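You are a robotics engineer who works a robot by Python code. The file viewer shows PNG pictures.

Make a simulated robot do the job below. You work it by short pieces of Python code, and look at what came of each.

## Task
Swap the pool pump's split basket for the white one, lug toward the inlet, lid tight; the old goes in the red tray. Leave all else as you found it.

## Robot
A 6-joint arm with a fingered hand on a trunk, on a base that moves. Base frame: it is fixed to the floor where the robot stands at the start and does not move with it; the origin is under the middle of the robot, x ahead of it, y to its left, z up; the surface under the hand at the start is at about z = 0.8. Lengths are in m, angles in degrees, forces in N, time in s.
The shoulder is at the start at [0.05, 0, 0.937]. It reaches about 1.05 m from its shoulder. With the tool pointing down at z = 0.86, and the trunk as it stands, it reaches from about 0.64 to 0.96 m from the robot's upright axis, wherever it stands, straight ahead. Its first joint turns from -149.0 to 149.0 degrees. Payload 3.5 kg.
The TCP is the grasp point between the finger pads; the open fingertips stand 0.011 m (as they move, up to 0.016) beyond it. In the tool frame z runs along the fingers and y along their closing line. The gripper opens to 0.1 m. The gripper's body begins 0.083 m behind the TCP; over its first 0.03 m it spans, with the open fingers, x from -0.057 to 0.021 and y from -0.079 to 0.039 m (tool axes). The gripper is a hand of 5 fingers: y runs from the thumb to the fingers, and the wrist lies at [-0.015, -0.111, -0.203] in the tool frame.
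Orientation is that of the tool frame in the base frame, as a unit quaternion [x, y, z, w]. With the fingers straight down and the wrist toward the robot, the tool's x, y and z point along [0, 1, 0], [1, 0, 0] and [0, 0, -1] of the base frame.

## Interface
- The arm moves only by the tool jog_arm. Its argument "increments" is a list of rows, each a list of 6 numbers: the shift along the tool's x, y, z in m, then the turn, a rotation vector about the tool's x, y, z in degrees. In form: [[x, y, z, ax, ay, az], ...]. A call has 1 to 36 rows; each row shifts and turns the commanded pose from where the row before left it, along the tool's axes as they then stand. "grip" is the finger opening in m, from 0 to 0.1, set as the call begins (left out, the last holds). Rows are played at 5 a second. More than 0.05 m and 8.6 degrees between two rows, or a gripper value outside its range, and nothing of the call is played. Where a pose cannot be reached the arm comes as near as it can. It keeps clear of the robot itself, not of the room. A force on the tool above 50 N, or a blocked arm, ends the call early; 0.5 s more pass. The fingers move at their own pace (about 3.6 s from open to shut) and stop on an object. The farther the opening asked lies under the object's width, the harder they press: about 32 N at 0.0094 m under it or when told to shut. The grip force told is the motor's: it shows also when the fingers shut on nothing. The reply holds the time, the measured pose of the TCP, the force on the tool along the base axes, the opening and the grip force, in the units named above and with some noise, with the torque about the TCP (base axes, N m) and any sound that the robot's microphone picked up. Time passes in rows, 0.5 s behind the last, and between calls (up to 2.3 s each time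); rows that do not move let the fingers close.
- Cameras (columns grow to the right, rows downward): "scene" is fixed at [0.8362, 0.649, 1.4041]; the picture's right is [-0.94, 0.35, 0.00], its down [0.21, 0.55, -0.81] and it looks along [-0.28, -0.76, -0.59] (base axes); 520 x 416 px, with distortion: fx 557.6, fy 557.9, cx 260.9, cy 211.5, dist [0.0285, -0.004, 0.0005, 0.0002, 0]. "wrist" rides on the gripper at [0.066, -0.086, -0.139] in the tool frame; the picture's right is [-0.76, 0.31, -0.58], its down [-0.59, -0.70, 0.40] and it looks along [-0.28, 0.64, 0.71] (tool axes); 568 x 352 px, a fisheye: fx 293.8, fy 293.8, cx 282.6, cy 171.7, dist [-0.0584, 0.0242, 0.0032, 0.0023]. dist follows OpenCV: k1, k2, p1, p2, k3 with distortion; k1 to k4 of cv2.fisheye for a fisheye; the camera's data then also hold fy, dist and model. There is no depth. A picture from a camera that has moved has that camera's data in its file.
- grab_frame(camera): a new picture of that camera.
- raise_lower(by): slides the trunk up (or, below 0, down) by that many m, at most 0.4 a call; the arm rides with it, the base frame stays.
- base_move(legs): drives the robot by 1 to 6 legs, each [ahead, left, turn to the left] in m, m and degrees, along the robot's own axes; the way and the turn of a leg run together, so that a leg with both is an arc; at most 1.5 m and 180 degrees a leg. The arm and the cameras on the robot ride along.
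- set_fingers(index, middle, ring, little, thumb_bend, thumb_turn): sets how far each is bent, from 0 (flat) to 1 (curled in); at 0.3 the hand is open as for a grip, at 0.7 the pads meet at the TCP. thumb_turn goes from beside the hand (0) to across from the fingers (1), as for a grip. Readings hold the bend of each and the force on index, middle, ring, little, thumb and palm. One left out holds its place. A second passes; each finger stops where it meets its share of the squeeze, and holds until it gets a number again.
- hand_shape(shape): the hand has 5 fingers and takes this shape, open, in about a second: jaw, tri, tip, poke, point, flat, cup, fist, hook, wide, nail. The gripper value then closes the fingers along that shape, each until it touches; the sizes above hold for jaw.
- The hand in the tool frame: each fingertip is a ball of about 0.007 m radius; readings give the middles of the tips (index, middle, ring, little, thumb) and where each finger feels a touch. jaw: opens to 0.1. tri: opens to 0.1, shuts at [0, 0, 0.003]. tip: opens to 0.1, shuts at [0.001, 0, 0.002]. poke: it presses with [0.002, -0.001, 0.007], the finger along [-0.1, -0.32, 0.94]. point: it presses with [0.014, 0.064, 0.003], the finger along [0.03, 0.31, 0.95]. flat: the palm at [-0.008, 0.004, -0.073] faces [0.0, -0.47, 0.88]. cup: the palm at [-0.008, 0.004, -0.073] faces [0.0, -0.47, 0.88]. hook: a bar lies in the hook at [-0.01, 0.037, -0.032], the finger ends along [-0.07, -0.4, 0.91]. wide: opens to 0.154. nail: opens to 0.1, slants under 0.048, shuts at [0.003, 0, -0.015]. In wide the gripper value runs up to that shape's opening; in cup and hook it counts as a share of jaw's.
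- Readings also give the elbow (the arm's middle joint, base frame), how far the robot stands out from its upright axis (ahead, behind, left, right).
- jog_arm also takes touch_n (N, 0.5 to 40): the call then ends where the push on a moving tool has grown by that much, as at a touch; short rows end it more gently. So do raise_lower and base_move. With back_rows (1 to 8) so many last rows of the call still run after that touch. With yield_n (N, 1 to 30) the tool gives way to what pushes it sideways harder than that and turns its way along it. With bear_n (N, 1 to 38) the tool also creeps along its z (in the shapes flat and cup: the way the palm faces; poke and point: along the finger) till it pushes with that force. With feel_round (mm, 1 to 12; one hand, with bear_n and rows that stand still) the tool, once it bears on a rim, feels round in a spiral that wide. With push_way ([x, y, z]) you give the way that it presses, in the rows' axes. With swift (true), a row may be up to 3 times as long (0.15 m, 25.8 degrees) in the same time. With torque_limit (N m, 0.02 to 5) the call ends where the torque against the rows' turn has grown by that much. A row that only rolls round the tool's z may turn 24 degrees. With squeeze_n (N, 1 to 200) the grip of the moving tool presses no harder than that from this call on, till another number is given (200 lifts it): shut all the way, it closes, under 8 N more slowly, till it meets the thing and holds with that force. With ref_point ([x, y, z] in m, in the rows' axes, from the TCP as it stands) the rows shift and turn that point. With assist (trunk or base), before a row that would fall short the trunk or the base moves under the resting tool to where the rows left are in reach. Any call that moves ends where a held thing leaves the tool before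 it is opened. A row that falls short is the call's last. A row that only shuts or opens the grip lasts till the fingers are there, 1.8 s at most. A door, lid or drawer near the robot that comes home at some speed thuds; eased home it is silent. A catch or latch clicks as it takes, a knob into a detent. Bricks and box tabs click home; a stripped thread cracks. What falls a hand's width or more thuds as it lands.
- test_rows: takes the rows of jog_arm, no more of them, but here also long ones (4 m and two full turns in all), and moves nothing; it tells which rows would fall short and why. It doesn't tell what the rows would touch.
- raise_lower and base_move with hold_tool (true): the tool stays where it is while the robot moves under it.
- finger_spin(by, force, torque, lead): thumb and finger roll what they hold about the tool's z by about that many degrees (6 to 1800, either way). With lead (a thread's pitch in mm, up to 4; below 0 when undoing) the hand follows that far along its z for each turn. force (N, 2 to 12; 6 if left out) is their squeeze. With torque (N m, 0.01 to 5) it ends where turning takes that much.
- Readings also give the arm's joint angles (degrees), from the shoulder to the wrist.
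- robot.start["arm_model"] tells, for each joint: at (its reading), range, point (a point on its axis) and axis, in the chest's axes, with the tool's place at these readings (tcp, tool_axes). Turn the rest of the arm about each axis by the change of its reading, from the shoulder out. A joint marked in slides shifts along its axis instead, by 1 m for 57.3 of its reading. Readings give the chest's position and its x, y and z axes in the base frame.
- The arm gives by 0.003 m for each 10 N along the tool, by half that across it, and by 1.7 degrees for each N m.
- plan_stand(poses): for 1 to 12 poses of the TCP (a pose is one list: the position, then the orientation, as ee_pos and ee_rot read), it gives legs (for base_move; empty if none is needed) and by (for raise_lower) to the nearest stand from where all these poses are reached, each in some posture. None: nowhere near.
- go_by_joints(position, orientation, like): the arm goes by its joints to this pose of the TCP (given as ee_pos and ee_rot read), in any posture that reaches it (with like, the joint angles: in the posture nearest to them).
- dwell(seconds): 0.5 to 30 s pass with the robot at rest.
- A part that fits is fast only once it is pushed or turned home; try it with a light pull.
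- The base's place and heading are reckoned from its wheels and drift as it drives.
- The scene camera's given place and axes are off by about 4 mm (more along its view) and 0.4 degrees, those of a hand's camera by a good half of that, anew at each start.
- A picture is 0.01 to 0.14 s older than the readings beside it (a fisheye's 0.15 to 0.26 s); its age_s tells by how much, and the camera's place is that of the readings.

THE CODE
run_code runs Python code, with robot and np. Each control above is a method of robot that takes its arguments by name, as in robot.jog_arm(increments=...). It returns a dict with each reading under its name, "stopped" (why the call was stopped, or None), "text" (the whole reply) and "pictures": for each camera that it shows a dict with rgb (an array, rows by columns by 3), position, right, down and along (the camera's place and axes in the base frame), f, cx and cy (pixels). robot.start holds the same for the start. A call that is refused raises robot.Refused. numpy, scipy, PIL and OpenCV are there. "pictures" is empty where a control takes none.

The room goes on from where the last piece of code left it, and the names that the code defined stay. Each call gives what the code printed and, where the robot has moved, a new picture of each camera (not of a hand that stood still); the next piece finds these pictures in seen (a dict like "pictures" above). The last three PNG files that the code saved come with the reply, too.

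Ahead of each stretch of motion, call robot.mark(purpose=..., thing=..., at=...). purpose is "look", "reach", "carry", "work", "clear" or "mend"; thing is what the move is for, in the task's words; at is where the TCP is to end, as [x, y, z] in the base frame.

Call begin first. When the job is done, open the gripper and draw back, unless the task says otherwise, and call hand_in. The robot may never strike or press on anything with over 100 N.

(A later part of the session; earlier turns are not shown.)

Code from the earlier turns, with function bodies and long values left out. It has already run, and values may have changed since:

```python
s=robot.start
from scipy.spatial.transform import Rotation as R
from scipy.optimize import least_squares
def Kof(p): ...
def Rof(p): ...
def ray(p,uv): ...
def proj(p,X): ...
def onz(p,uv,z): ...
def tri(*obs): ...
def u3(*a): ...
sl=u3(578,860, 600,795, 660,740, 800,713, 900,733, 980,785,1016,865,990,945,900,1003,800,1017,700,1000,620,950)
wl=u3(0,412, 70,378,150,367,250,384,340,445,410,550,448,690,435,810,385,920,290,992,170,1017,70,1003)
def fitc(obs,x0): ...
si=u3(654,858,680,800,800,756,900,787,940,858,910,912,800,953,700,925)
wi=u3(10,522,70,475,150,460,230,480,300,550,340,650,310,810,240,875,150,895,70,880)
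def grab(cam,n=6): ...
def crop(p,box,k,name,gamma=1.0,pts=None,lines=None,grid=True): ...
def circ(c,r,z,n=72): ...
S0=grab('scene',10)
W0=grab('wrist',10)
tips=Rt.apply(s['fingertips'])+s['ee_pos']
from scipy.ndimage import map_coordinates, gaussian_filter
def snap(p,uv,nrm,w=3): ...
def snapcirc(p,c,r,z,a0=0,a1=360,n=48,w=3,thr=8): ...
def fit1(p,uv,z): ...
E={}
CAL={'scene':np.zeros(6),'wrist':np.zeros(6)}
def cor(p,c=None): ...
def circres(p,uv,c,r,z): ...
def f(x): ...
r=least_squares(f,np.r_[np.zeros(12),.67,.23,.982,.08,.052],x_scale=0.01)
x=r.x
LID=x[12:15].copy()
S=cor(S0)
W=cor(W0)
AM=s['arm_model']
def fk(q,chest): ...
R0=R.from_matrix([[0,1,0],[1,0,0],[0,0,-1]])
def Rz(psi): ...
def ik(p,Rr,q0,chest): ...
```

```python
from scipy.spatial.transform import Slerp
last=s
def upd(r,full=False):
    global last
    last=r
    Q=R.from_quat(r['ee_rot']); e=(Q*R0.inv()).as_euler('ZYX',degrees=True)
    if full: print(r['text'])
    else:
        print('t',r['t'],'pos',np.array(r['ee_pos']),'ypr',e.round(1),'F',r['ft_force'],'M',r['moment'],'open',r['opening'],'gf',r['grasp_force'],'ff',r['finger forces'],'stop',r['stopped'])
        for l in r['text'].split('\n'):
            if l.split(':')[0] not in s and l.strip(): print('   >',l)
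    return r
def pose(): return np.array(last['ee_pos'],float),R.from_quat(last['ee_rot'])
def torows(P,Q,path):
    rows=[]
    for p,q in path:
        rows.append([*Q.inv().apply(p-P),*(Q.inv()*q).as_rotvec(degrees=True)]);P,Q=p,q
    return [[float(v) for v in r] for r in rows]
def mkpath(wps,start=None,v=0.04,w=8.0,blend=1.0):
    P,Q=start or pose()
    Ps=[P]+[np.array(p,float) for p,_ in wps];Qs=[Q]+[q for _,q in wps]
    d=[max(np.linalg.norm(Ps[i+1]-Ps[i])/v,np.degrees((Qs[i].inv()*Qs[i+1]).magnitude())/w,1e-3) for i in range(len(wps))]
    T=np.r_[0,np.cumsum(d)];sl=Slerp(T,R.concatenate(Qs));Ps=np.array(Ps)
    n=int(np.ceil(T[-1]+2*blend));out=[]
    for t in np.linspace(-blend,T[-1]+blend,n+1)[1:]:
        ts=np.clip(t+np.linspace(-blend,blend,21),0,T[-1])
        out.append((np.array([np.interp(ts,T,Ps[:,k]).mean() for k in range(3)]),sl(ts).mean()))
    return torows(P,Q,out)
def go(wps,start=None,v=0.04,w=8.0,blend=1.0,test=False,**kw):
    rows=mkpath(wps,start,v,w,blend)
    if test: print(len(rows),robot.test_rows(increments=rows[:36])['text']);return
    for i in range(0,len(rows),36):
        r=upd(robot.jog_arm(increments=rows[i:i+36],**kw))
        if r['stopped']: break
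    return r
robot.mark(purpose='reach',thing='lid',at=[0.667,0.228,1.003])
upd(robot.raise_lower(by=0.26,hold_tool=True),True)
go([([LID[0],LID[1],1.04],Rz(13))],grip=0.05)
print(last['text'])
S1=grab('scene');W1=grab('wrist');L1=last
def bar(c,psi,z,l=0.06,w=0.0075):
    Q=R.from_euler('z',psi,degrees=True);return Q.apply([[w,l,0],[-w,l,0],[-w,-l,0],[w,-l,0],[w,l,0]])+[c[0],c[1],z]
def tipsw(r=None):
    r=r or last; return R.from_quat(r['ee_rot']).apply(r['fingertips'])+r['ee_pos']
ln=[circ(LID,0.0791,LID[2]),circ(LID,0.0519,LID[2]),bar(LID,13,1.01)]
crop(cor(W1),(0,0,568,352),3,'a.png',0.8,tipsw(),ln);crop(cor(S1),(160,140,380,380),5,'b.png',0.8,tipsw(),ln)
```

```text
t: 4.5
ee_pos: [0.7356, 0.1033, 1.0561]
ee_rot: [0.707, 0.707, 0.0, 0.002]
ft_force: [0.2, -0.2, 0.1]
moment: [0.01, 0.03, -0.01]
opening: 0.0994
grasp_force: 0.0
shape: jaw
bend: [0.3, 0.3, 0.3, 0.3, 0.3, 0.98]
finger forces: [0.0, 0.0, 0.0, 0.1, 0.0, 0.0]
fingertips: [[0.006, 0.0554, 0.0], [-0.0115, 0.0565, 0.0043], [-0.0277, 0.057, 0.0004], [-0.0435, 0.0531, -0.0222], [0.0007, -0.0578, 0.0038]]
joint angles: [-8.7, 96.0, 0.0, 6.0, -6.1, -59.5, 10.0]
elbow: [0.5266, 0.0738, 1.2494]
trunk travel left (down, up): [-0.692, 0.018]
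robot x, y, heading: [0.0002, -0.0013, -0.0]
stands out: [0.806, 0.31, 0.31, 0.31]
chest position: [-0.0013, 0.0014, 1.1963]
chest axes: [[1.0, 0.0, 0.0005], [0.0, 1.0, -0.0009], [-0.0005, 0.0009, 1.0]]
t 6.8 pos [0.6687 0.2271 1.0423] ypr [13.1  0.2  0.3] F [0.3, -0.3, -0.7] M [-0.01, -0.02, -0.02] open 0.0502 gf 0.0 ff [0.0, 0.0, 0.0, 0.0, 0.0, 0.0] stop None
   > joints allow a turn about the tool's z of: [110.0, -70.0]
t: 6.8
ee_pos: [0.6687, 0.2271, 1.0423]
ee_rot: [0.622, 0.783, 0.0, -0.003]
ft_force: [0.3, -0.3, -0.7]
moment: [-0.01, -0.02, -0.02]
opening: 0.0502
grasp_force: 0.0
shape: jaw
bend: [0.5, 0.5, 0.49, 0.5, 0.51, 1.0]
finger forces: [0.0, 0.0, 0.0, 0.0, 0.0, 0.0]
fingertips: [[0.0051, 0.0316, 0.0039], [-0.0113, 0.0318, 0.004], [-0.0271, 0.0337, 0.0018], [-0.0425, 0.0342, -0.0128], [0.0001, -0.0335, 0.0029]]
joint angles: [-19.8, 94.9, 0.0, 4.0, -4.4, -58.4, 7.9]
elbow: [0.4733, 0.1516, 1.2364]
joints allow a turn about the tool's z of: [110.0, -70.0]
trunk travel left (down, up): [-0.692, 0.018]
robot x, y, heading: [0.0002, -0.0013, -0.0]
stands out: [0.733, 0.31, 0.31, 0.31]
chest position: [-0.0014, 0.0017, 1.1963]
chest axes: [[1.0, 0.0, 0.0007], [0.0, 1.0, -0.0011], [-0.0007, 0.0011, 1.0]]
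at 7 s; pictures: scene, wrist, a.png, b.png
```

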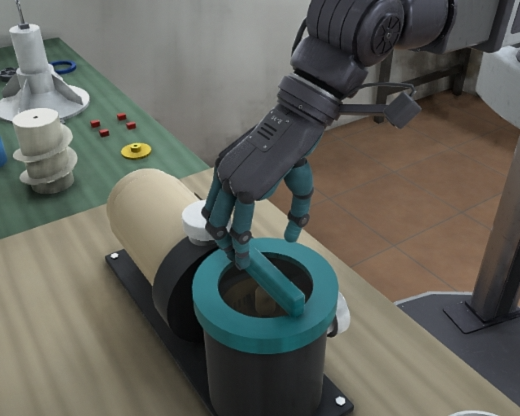

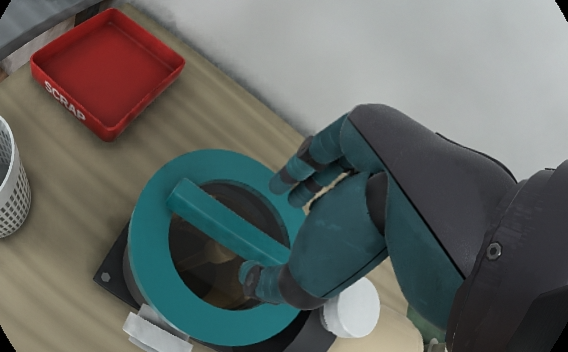

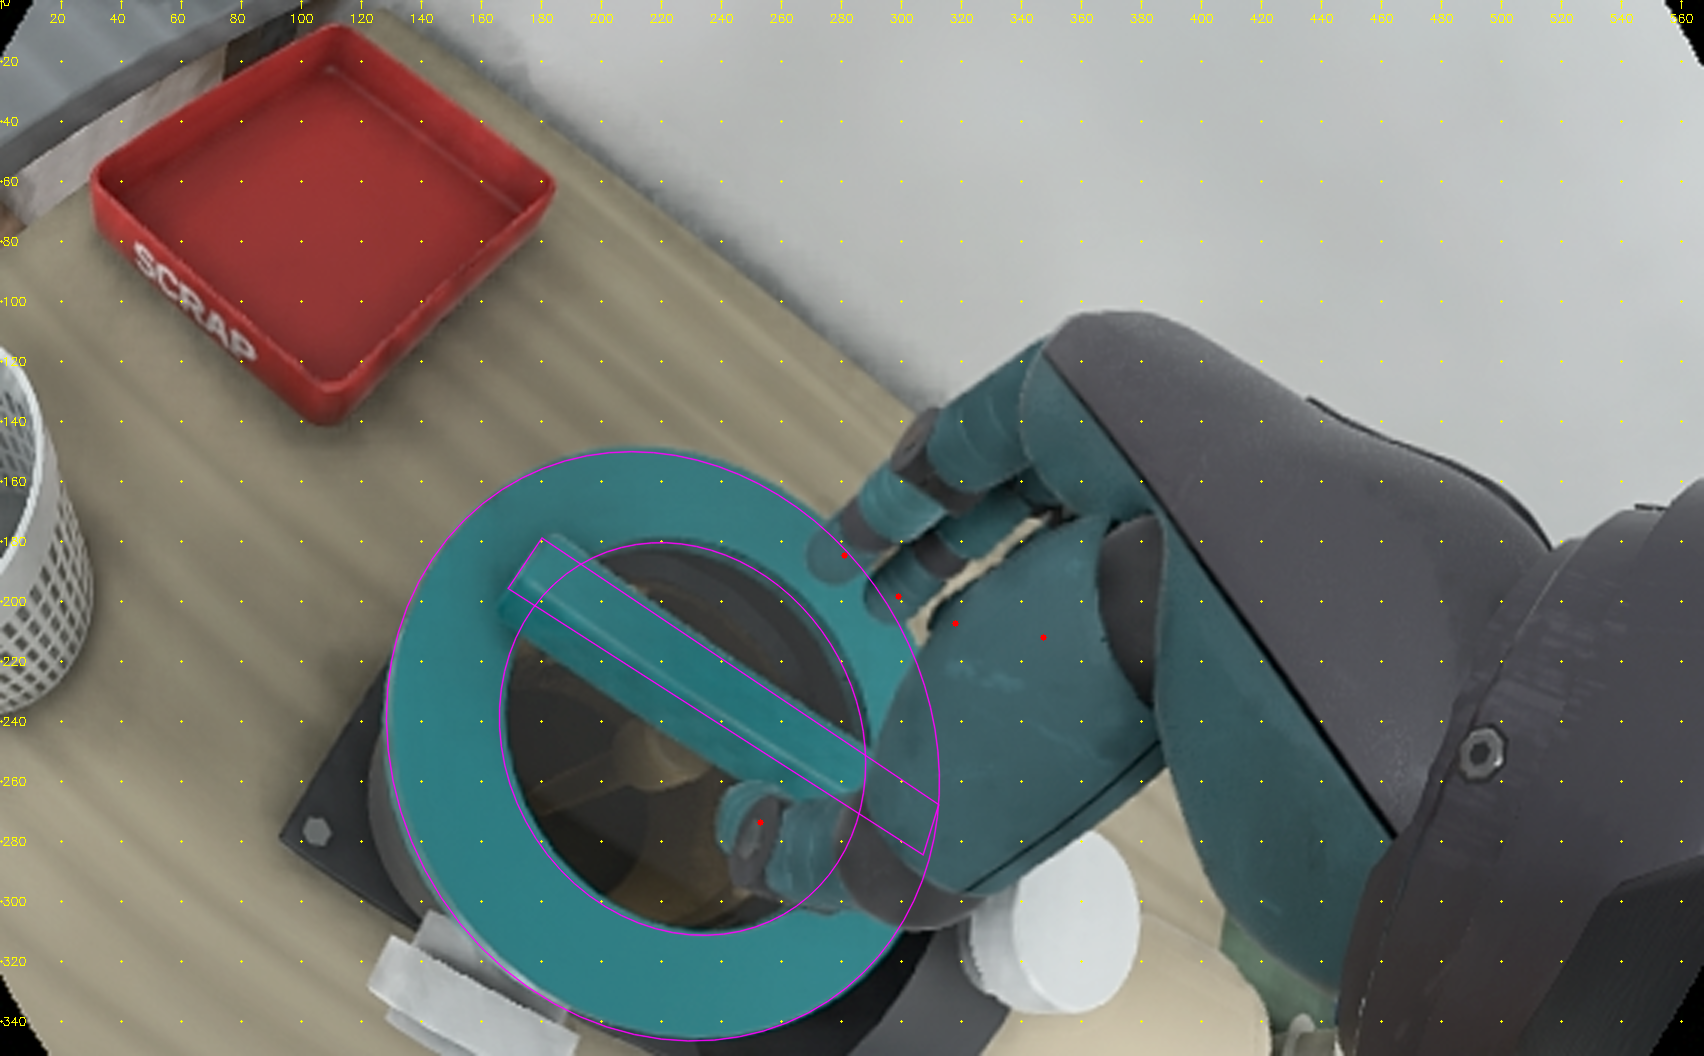

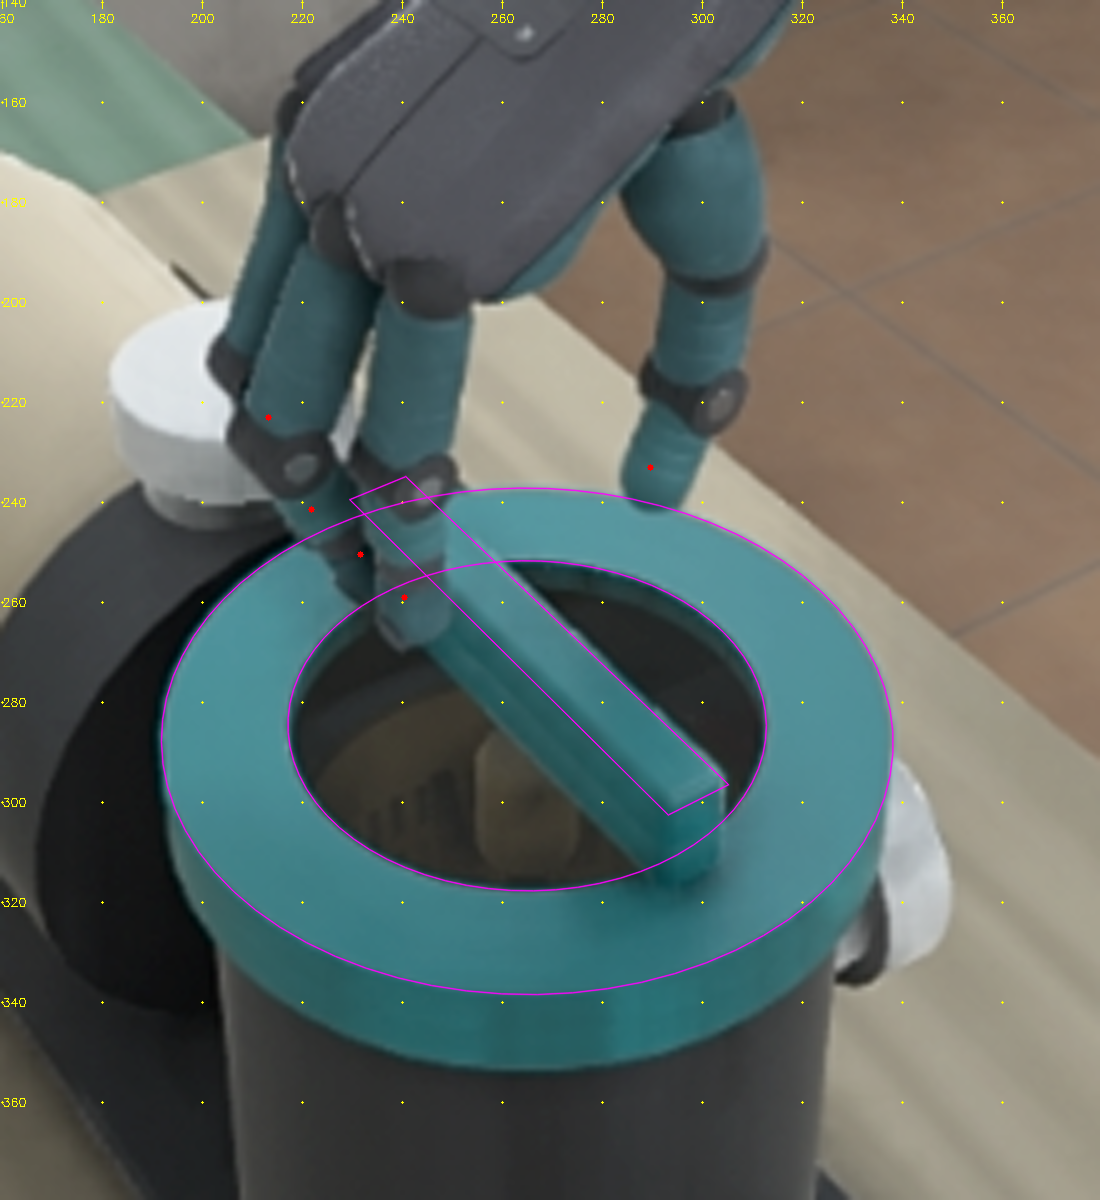

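```python
g=[robot.grab_frame(camera='wrist') for i in range(4)]
print(g[0].keys()); print([ (q['pictures']['wrist'] if 'pictures' in q else q)['position'] for q in g])
W=cor(W1)
for nm,rr,a0,a1 in [('wl1',0.0791,20,110),('wl1b',0.0791,170,240),('wi1',0.0519,0,85),('wi1b',0.0519,125,210)]:
    e=snapcirc(W,LID,rr,LID[2],a0,a1,n=16,w=3); E[nm]=e; print(nm,len(e),(circres(W,e,LID,rr,LID[2])*1000).round(1))
t1=tipsw(L1)
def f(x):
    S=cor(S0,x[:6]);W=cor(W0,x[6:12]);V=cor(W1,x[6:12]);c=x[12:15];ro,ri=x[15:17]
    d0=x[17:20];d1=x[20:23];W['position']=W['position']+d0;V['position']=V['position']+d1
    r=[x[:3]/[.004,.004,.007],x[3:6]/np.radians(.4),x[6:9]/[.0025,.0025,.004],x[9:12]/np.radians(.25),x[17:23]/0.0007]
    r.append(((proj(W,tips[[0,1,2,4]]+d0)-[[291.5,157],[306.8,172.3],[326,182],[235,312]])/1.0).ravel())
    r.append(((proj(S,tips[[0,4]]+d0)-[[123.8,196],[219.3,175.8]])/0.8).ravel())
    r.append(((proj(V,t1[[0,1,4]]+d1)-[[278,184.5],[297,198],[251,272]])/1.0).ravel())
    r.append(((proj(S,t1[[0,4]]+d1)-[[242,261.5],[290.3,235.3]])/0.8).ravel())
    for nm,p,rr in [('sl',S,ro),('si',S,ri),('wl',W,ro),('wi',W,ri),('wl1',V,ro),('wl1b',V,ro),('wi1',V,ri),('wi1b',V,ri)]: r.append(circres(p,E[nm],c,rr,c[2])/0.001)
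    return np.concatenate(r)
r=least_squares(f,np.r_[np.zeros(12),.67,.23,.982,.08,.052,np.zeros(6)],x_scale=0.01,loss='soft_l1'); x=r.x
print(x[:3],np.degrees(x[3:6]),x[6:9],np.degrees(x[9:12]),x[12:]); print(r.fun[:40])
CAL['scene']=x[:6];CAL['wrist']=x[6:12];LID=x[12:15].copy();RO,RI=x[15:17]
S=cor(S0);W=cor(W0);V=cor(W1)
print('bar corners',tri((S,[304,295]),(V,[174,193])),tri((S,[294,299.5]),(V,[184,177.5])))
print('bolt',tri((S,u3(1021,1203)),(V,[105,276.5])))
print('tray corner',tri((W,u3(200,125)),(V,[184.5,61])))
print('cap',tri((S,[206.3,213.3]),(W,[212.5,286]),(V,[358.5,306])))
print('tray',onz(V,[[184.5,61],[111,7],[30,59],[108,131]],0.835),onz(V,[[108,141],[32,76]],0.80))
```

```text
dict_keys(['stopped', 'text', 'taken', 'pictures'])
[array([0.5695, 0.2731, 1.1813]), array([0.5695, 0.2731, 1.1813]), array([0.5695, 0.2731, 1.1813]), array([0.5695, 0.2731, 1.1813])]
wl1 16 [ 2.8  2.6  2.4  2.3  2.1  1.8  1.5  1.2  0.8  0.5  0.3  0.2 -0.1 -0.5 -0.8 -0.4]
wl1b 16 [-1.6 -1.6 -1.6  0.1 -0.1 -0.5 -0.9  1.7 -0.5 -0.6 -0.8 -0.4 -0.2 -0.3  0.2  0.3]
wi1 14 [ 2.7  2.7  2.6  2.5  2.5  2.5 -2.3 -2.3  2.1  1.7  1.8  0.8 -0.6  1.1]
wi1b 16 [-1.4 -1.1 -1.8 -1.9 -1.4 -1.9 -1.9 -1.7 -1.7 -1.9 -1.8 -1.7 -1.7 -1.7 -1.1 -1.4]
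[ 0.0016 -0.0047  0.0061] [0.2114 0.3729 0.2516] [ 0.0036  0.0018 -0.0018] [-0.1512  0.0693  0.2428] [ 0.6679  0.2278  0.9887  0.0789  0.0517  0.0005  0.      0.0008 -0.0004  0.0001 -0.0009]
[ 0.3881 -1.1672  0.8778  0.5286  0.9322  0.6291  1.4339  0.7106 -0.4597 -0.6049  0.2772  0.9713  0.7138  0.0022  1.0753 -0.5405  0.0991 -1.3384
  0.0868 -0.3278 -0.5268  0.0504 -0.5842  0.3684 -1.5992 -0.9259 -0.0844 -0.0907  0.8844  1.3956  2.0005 -0.0001  1.1277 -0.0703  0.9029  1.5216
 -0.7592 -0.3608  0.4716 -0.2021]
bar corners (array([0.6487, 0.2837, 1.0142]), [0.0004, 0.0004]) (array([0.6611, 0.2869, 1.0154]), [0.0005, 0.0005])
bolt (array([0.5916, 0.285 , 0.8178]), [0.0005, 0.0005])
tray corner (array([0.9043, 0.462 , 0.8401]), [0.0004, 0.0004])
cap (array([0.6959, 0.1048, 1.0048]), [0.0007, 0.0008, 0.0002])
tray [[0.9097 0.4652 0.835 ]
 [0.8655 0.6566 0.835 ]
 [0.6784 0.6077 0.835 ]
 [0.7175 0.4224 0.835 ]] [[0.7225 0.4241 0.8   ]
 [0.6776 0.6037 0.8   ]]
at 7 s; pictures: none, as the robot has not moved
```

```python
st=(np.array([0.6682,0.2275,1.0413]),Rz(13))
robot.mark(purpose='reach',thing='lid',at=[0.668,0.228,1.003])
go([([0.668,0.2278,1.003],Rz(13))],start=st,v=0.012,blend=0.5,grip=0.032,touch_n=5)
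Z=[0.]*6
if not last['stopped']:
    upd(robot.jog_arm(increments=[Z]*3,grip=0.0),True)
```

```text
t 8.8 pos [0.6674 0.2275 1.0041] ypr [13.1  0.2  0.3] F [0.1, 0.3, -0.3] M [-0.04, 0.02, -0.02] open 0.0334 gf 0.1 ff [0.1, 0.0, 0.1, 0.0, 0.1, 0.0] stop None
   > joints allow a turn about the tool's z of: [110.0, -130.0]
t: 10.7
ee_pos: [0.6679, 0.2278, 1.0042]
ee_rot: [0.618, 0.786, 0.0, -0.003]
ft_force: [1.5, 0.5, 0.6]
mean force: [1.29, 0.29, 0.18]
moment: [0.07, 0.04, 0.24]
opening: 0.0089
grasp_force: 32.1
shape: jaw
bend: [0.66, 0.65, 0.66, 0.68, 0.66, 1.0]
finger forces: [16.1, 7.7, 3.4, 3.5, 28.9, 0.0]
fingertips: [[0.0043, 0.0133, 0.0032], [-0.01, 0.0127, 0.0048], [-0.0273, 0.0127, -0.0005], [-0.0429, 0.0118, -0.011], [0.0006, -0.0125, 0.0018]]
touch: [[0.004, 0.0088, 0.0035], [-0.0103, 0.0083, 0.0046], [-0.0271, 0.0081, 0.0001], [-0.0432, 0.008, -0.0105], [-0.0003, -0.0066, 0.0015]]
joint angles: [-19.8, 91.0, 0.0, 3.8, -4.2, -54.4, 7.7]
elbow: [0.4703, 0.1544, 1.2055]
joints allow a turn about the tool's z of: [110.0, -130.0]
trunk travel left (down, up): [-0.692, 0.018]
robot x, y, heading: [0.0002, -0.0013, -0.0]
stands out: [0.721, 0.31, 0.31, 0.31]
chest position: [-0.0012, 0.0018, 1.1963]
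chest axes: [[1.0, 0.0, 0.0005], [0.0, 1.0, -0.0012], [-0.0005, 0.0012, 1.0]]
at 11 s; pictures: scene, wrist
```

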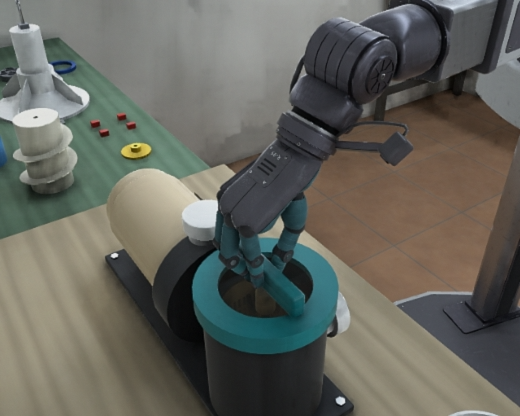

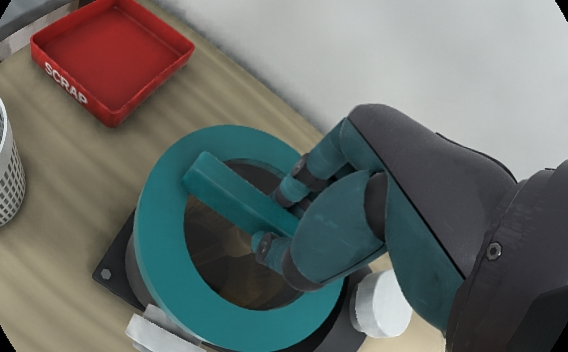

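```python
W2=grab('wrist');L2=last
robot.mark(purpose='work',thing='lid',at=[0.668,0.228,1.004])
upd(robot.jog_arm(increments=[[0,0,0,0,0,-a] for a in [2,3,4,5,6,7,7,6]],torque_limit=2.5),True)
W3=grab('wrist');S3=grab('scene');L3=last
def show(psi=None,lz=0):
    ln=[circ(LID,RO,LID[2]+lz),circ(LID,RI,LID[2]+lz)]+([bar(LID,psi,1.0145+lz,0.059,0.007)] if psi is not None else [])
    w=grab('wrist');sc=grab('scene')
    crop(cor(w),(0,0,568,352),3,'a.png',0.8,tipsw(),ln);crop(cor(sc),(160,180,380,400),5,'b.png',0.8,tipsw(),ln)
    return w,sc
_=show(53)
```

```text
t: 12.8
ee_pos: [0.6714, 0.225, 1.0026]
ee_rot: [0.326, 0.945, 0.0, 0.0]
ft_force: [9.4, -7.2, 1.5]
moment: [0.02, 0.17, -0.63]
opening: 0.0076
grasp_force: 32.5
shape: jaw
bend: [0.61, 0.71, 0.71, 0.7, 0.67, 0.97]
finger forces: [40.1, 2.0, 0.0, 0.0, 34.2, 0.0]
fingertips: [[0.0045, 0.017, 0.0034], [-0.0108, 0.006, 0.0011], [-0.027, 0.0066, -0.0018], [-0.0413, 0.0091, -0.0126], [0.0103, -0.0093, 0.0027]]
touch: [[0.0063, 0.0142, 0.0022], [-0.0069, 0.0021, 0.0009], -, -, [0.0069, -0.0066, 0.002]]
joint angles: [-12.7, 90.9, 0.0, 5.6, 25.2, -63.1, -45.1]
elbow: [0.516, 0.1047, 1.2052]
joints allow a turn about the tool's z of: [150.0, -90.0]
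trunk travel left (down, up): [-0.692, 0.018]
robot x, y, heading: [0.0003, -0.0013, -0.0]
stands out: [0.734, 0.31, 0.31, 0.31]
chest position: [0.0003, 0.0001, 1.1969]
chest axes: [[1.0, -0.0001, -0.0002], [0.0001, 1.0, -0.0003], [0.0002, 0.0003, 1.0]]
at 13 s; pictures: scene, wrist, a.png, b.png
```

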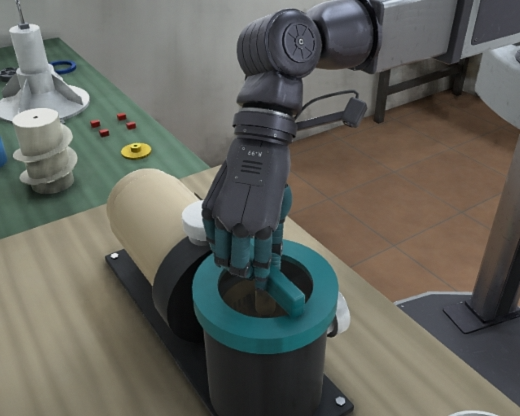

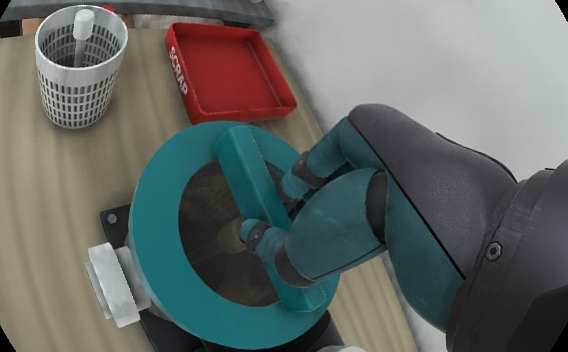

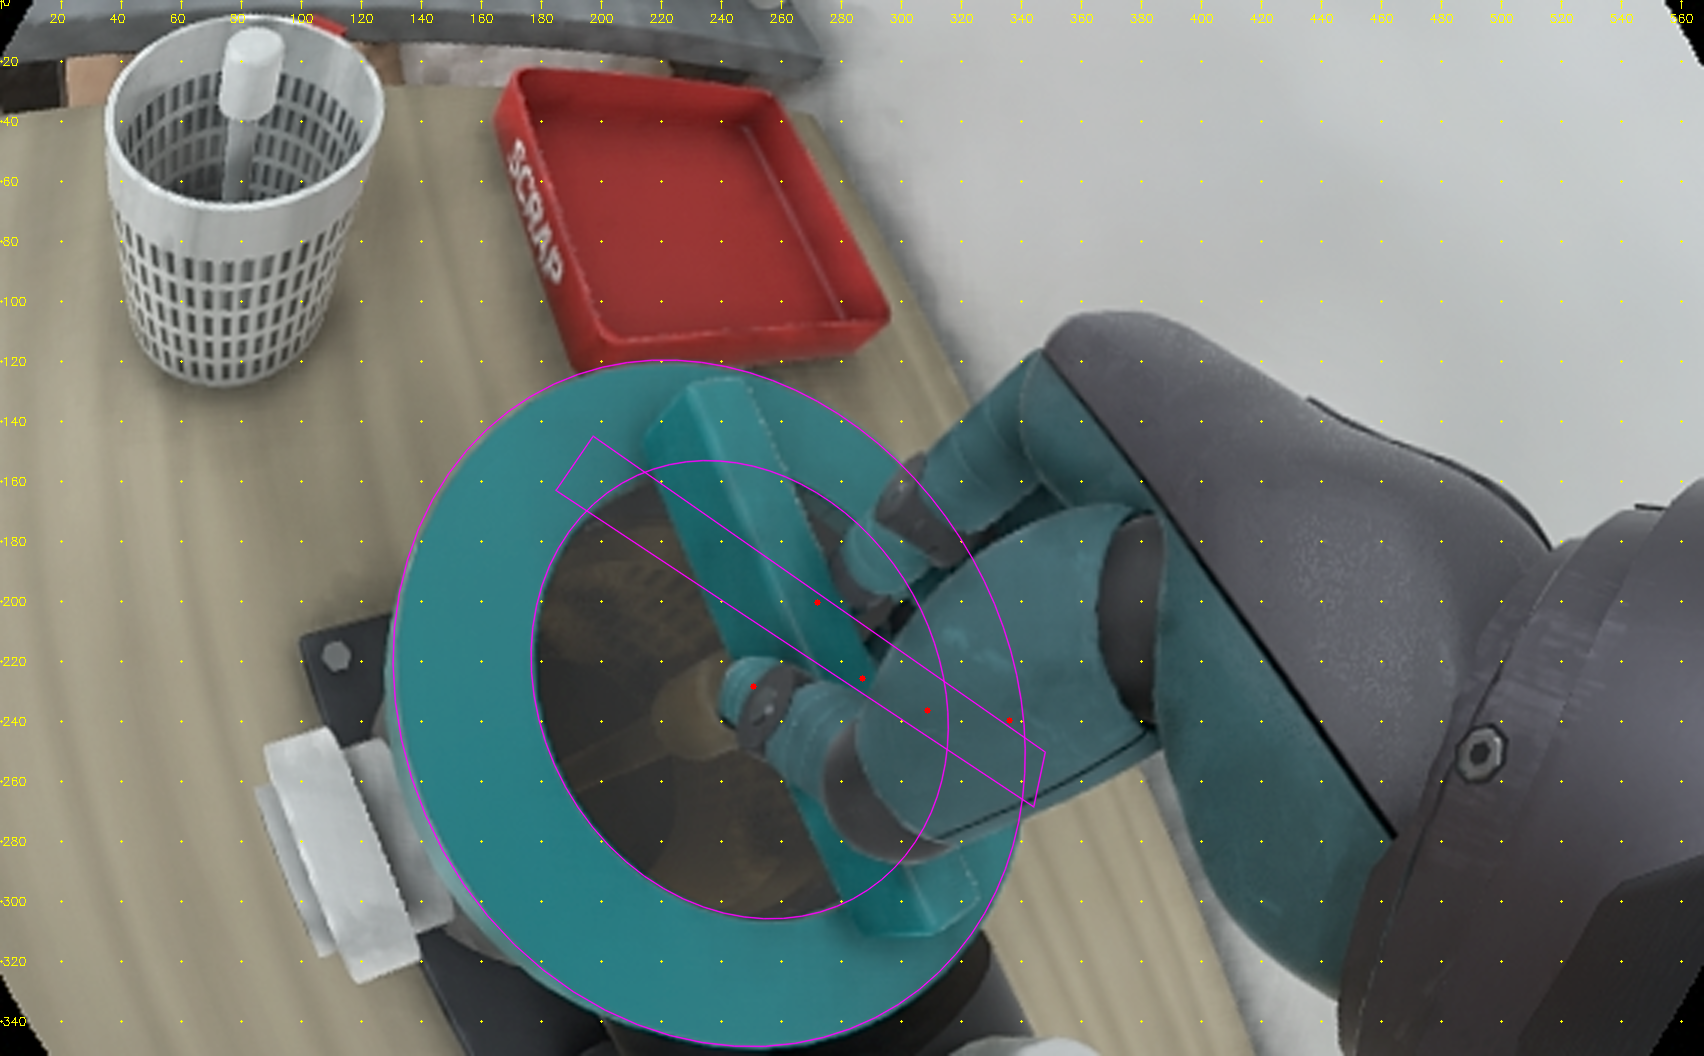

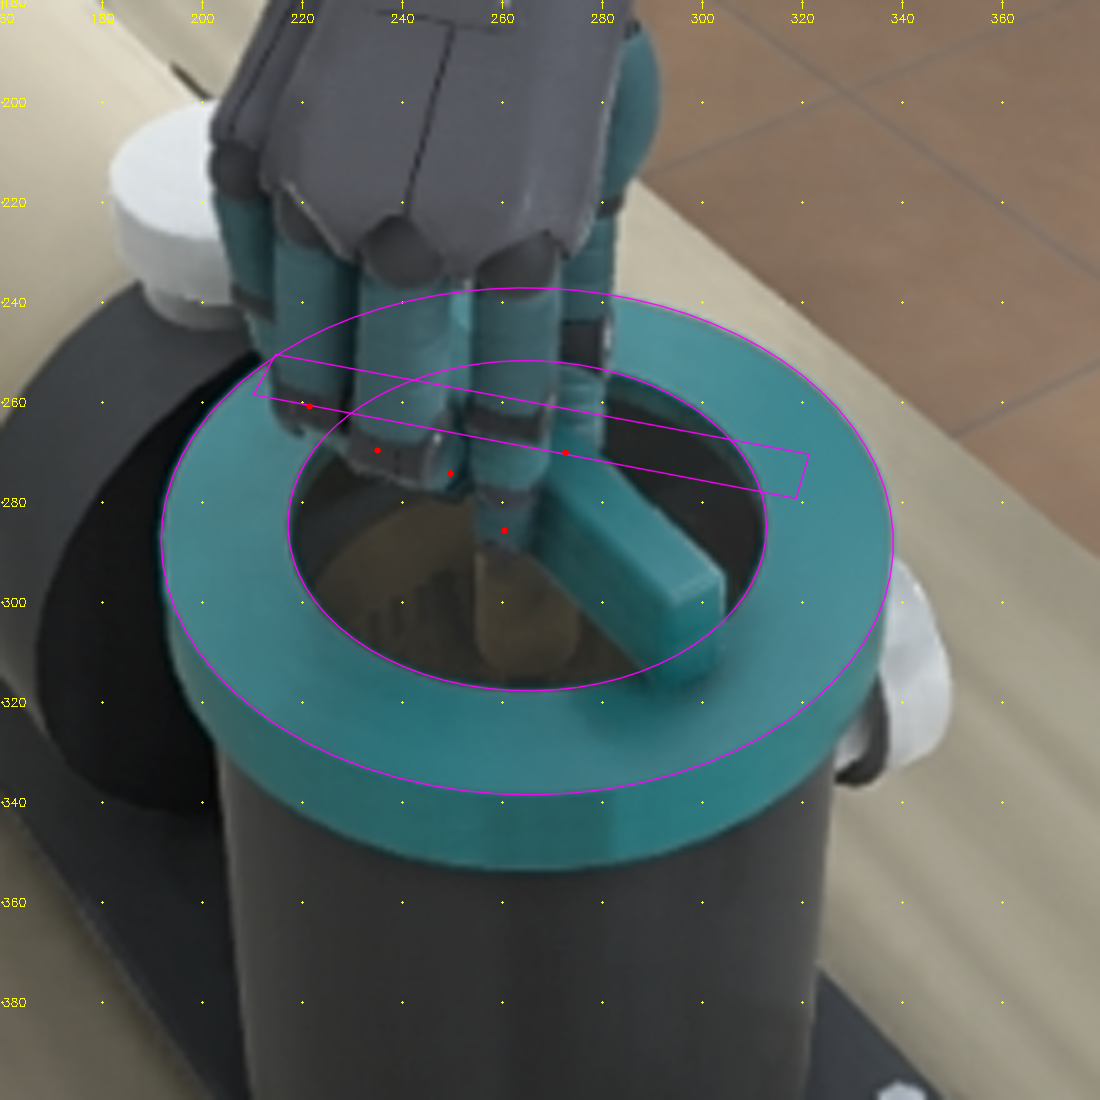

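```python
C=np.array([0.668,0.2278,1.003])
def span(psi,e,z=1.003): 
    return (np.r_[C[:2],z]-Rz(psi).apply([e,0,0]),Rz(psi))
robot.mark(purpose='work',thing='lid',at=[0.672,0.229,1.003])
ps=53+np.cumsum([0,0,0,4,4,4,3,3,3,2,2,2,1]);es=np.linspace(0,0.005,len(ps))
upd(robot.jog_arm(increments=torows(C,Rz(53),[span(a,e) for a,e in zip(ps,es)]),grip=0.08))
if not last['stopped']:
    upd(robot.jog_arm(increments=torows(*span(81,0.005),[span(a,0.005) for a in np.arange(84,106,3)]),torque_limit=2.5),True)
W4,S4=show(30);L4=last
```

```text
t 19.4 pos [0.6719 0.2274 1.002 ] ypr [80.7  0.   0.1] F [0.6, -0.3, 1.5] M [-0.01, -0.01, -0.15] open 0.0761 gf 0.0 ff [1.8, 0.0, 0.1, 0.1, 1.5, 0.0] stop None
   > touch: [[0.0127, 0.0404, -0.0116], -, -, -, [-0.0062, -0.0459, 0.0027]]
   > joints allow a turn about the tool's z of: [180.0, -60.0]
t: 21.5
ee_pos: [0.6709, 0.2298, 1.0022]
ee_rot: [-0.127, 0.992, 0.001, -0.003]
ft_force: [0.3, -0.3, 0.1]
moment: [0.0, 0.03, -0.1]
opening: 0.0738
grasp_force: 0.0
shape: jaw
bend: [0.48, 0.38, 0.38, 0.38, 0.39, 1.0]
finger forces: [1.6, 0.0, 0.1, 0.0, 1.8, 0.1]
fingertips: [[0.0107, 0.0322, 0.0047], [-0.0108, 0.0469, 0.0041], [-0.028, 0.0464, 0.0001], [-0.0429, 0.0471, -0.0175], [-0.0098, -0.0452, 0.0018]]
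touch: [[0.0156, 0.0297, -0.0109], -, -, -, [-0.0142, -0.0407, 0.0015]]
joint angles: [-10.6, 90.6, 0.0, 11.4, 37.2, -93.1, -92.6]
elbow: [0.6184, 0.1066, 1.2058]
joints allow a turn about the tool's z of: [210.0, -40.0]
trunk travel left (down, up): [-0.692, 0.018]
robot x, y, heading: [0.0001, -0.0014, -0.0]
stands out: [0.764, 0.31, 0.31, 0.31]
chest position: [0.0003, 0.0011, 1.1967]
chest axes: [[1.0, -0.0001, 0.0004], [0.0001, 1.0, -0.0009], [-0.0004, 0.0009, 1.0]]
at 21 s; pictures: scene, wrist, a.png, b.png
```

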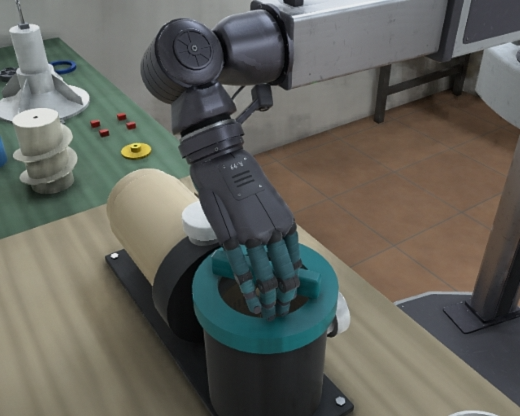

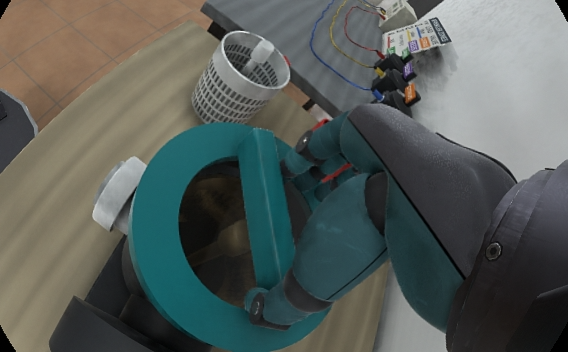

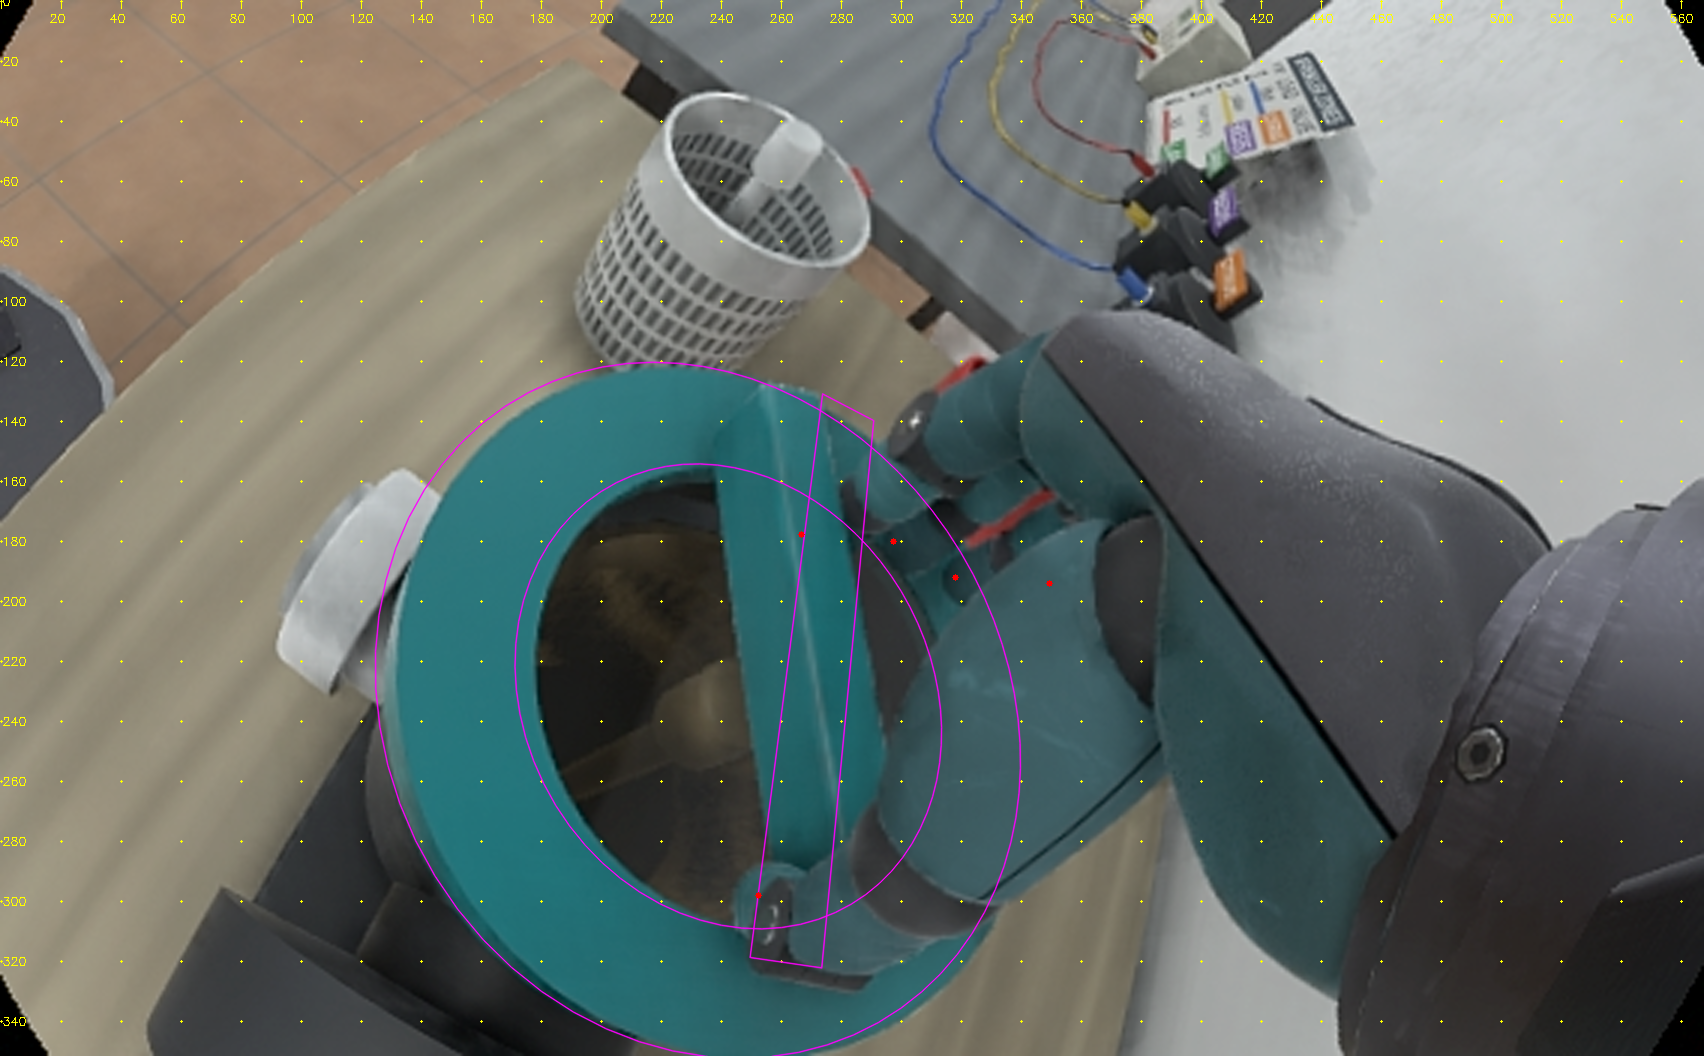

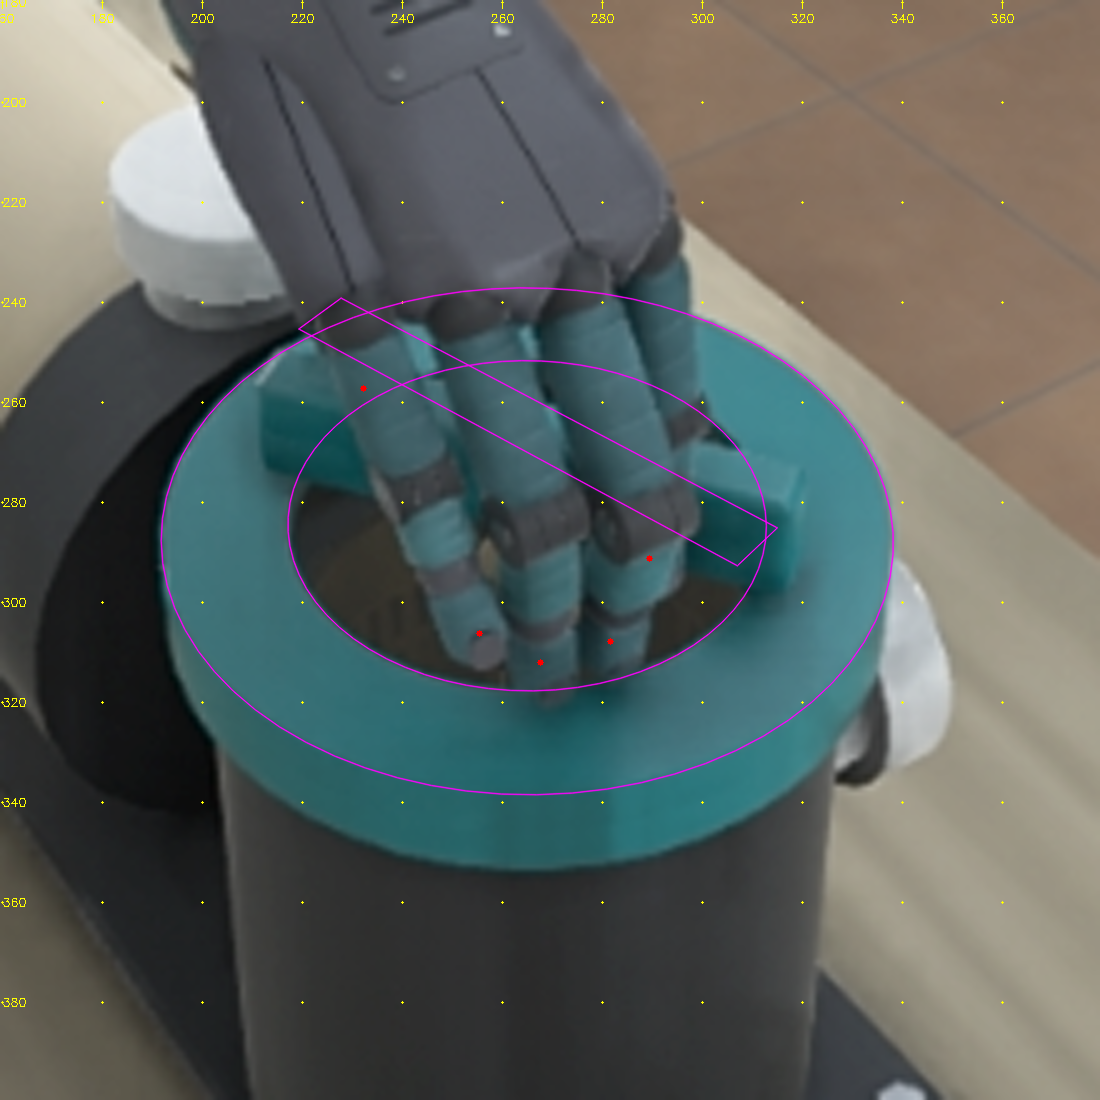

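```python
def tealmask(p):
    a=p['rgb'].astype(float); return (a[...,1]-a[...,0]>45)&(a[...,2]-a[...,0]>45)
def lidedges(p,c,z,w=8):
    q=cor(p); out=[]
    img=gaussian_filter(p['rgb'].astype(float),(0.5,0.5,0)); g=(img[...,1]+img[...,2])/2-img[...,0]
    for rr,sg in [(RO,1),(RI,-1)]:
        pts=[]
        for t in np.radians(np.arange(0,360,6)):
            u=np.array([np.cos(t),np.sin(t),0]);P=np.r_[c[:2],z]
            a=proj(q,P+rr*u)[0];n=proj(q,P+(rr+sg*0.002)*u)[0]-a;n/=np.linalg.norm(n)
            ts=np.arange(-w-3,w+3,0.1);X=a+ts[:,None]*n
            if X.min()<0 or X[:,0].max()>567 or X[:,1].max()>351: continue
            v=map_coordinates(g,[X[:,1],X[:,0]],order=1);hi=v[:15].mean();lo=v[-15:].mean()
            if hi<55 or lo>10: continue
            gr=np.abs(v[:-10]-v[10:]); i=gr.argmax()+5
            if v[max(i-25,0)]<52: continue
            e,_=snap(p,X[i][None],n[None],1.5); pts.append(e[0])
        out.append(np.array(pts))
    return out
VIEWS=[(W0,0),(W1,0),(W2,0),(W3,0),(W4,0.0005)]
ED=[lidedges(p,LID,LID[2]+dz) for p,dz in VIEWS]
for (p,dz),e in zip(VIEWS,ED):
    print([len(k) for k in e],[fit1(cor(p),k,LID[2]+dz)[0] for k in e])
def f(x):
    S=cor(S0,x[:6]);c=x[12:15];ro,ri=x[15:17];D=x[17:].reshape(-1,3);Vs=[]
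    r=[x[:3]/[.004,.004,.007],x[3:6]/np.radians(.4),x[6:9]/[.0025,.0025,.004],x[9:12]/np.radians(.25),x[17:]/0.001]
    for (p,dz),d in zip(VIEWS,D):
        V=cor(p,x[6:12]);V['position']=V['position']+d;Vs.append(V)
    r.append(((proj(Vs[0],tips[[0,1,2,4]]+D[0])-[[291.5,157],[306.8,172.3],[326,182],[235,312]])/1.0).ravel())
    r.append(((proj(S,tips[[0,4]]+D[0])-[[123.8,196],[219.3,175.8]])/0.8).ravel())
    r.append(((proj(Vs[1],t1[[0,1,4]]+D[1])-[[278,184.5],[297,198],[251,272]])/1.0).ravel())
    r.append(((proj(S,t1[[0,4]]+D[1])-[[242,261.5],[290.3,235.3]])/0.8).ravel())
    r+= [circres(S,E['sl'],c,ro,c[2])/0.001,circres(S,E['si'],c,ri,c[2])/0.001]
    for V,(p,dz),e in zip(Vs,VIEWS,ED):
        r+=[circres(V,e[0],c,ro,c[2]+dz)/0.0007,circres(V,e[1],c,ri,c[2]+dz)/0.0007]
    return np.concatenate(r)
r=least_squares(f,np.r_[np.zeros(12),.67,.23,.987,.079,.052,np.zeros(3*len(VIEWS))],x_scale=0.01,loss='soft_l1'); x=r.x
print(x[:3],np.degrees(x[3:6]),x[6:9],np.degrees(x[9:12]),x[12:17]);print(x[17:].reshape(-1,3))
```

```text
[40, 38] [array([0.6673, 0.2276, 0.0784]), array([0.6673, 0.2278, 0.0516])]
[31, 36] [array([0.6689, 0.2277, 0.0792]), array([0.669 , 0.2278, 0.052 ])]
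[29, 25] [array([0.6685, 0.2265, 0.0791]), array([0.6688, 0.2266, 0.0522])]
[34, 28] [array([0.6687, 0.2271, 0.0791]), array([0.6686, 0.2273, 0.0518])]
[25, 25] [array([0.6724, 0.2305, 0.08  ]), array([0.6712, 0.23  , 0.0517])]
[ 0.0014 -0.0051  0.0073] [0.2025 0.3527 0.2231] [ 0.0037  0.0017 -0.0016] [-0.1342  0.0303  0.3384] [0.6684 0.228  0.9896 0.0786 0.0516]
[[ 0.0007 -0.      0.0011]
 [ 0.     -0.0003 -0.0005]
 [ 0.0003  0.001   0.    ]
 [ 0.0002  0.0007  0.0002]
 [-0.0027 -0.0014 -0.0007]]
at 21 s; pictures: none, as the robot has not moved
```

```python
CAL['scene']=x[:6];CAL['wrist']=x[6:12];LID=x[12:15].copy();RO,RI=x[15:17]
robot.mark(purpose='work',thing='lid',at=[0.671,0.229,1.004])
rows=[[0,0,-0.0001,0,0,-a] for a in [2,3,3,3,3,3,3,3,3,3,3,2,1]]
upd(robot.jog_arm(increments=rows,grip=0.0,torque_limit=1.0),True)
W5,S5=show(140,0.002);L5=last
```

```text
t: 24.6
ee_pos: [0.671, 0.2298, 1.0035]
ee_rot: [-0.421, 0.907, 0.0, -0.002]
ft_force: [-0.8, 2.0, 0.3]
moment: [-0.05, 0.01, -0.14]
opening: 0.0426
grasp_force: 31.7
shape: jaw
bend: [0.47, 0.72, 0.62, 0.61, 0.49, 1.0]
finger forces: [2.6, 3.0, 0.0, 0.0, 4.3, 0.0]
fingertips: [[0.0058, 0.0343, 0.0043], [-0.0112, 0.0031, 0.0017], [-0.0264, 0.0165, 0.0014], [-0.0427, 0.0208, -0.0109], [0.0018, -0.0292, 0.0034]]
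touch: [[0.0114, 0.0309, -0.011], [-0.0053, 0.0001, 0.0017], -, -, [-0.0027, -0.0261, 0.0033]]
joint angles: [-13.2, 90.7, 0.0, 14.7, 31.5, -111.9, -120.1]
elbow: [0.669, 0.1479, 1.2069]
joints allow a turn about the tool's z of: [240.0, 0.0]
trunk travel left (down, up): [-0.692, 0.018]
robot x, y, heading: [0.0002, -0.0013, -0.0]
stands out: [0.823, 0.31, 0.31, 0.31]
chest position: [-0.0006, 0.002, 1.1971]
chest axes: [[1.0, 0.0, 0.0004], [0.0, 1.0, -0.0013], [-0.0004, 0.0013, 1.0]]
at 25 s; pictures: scene, wrist, a.png, b.png
```

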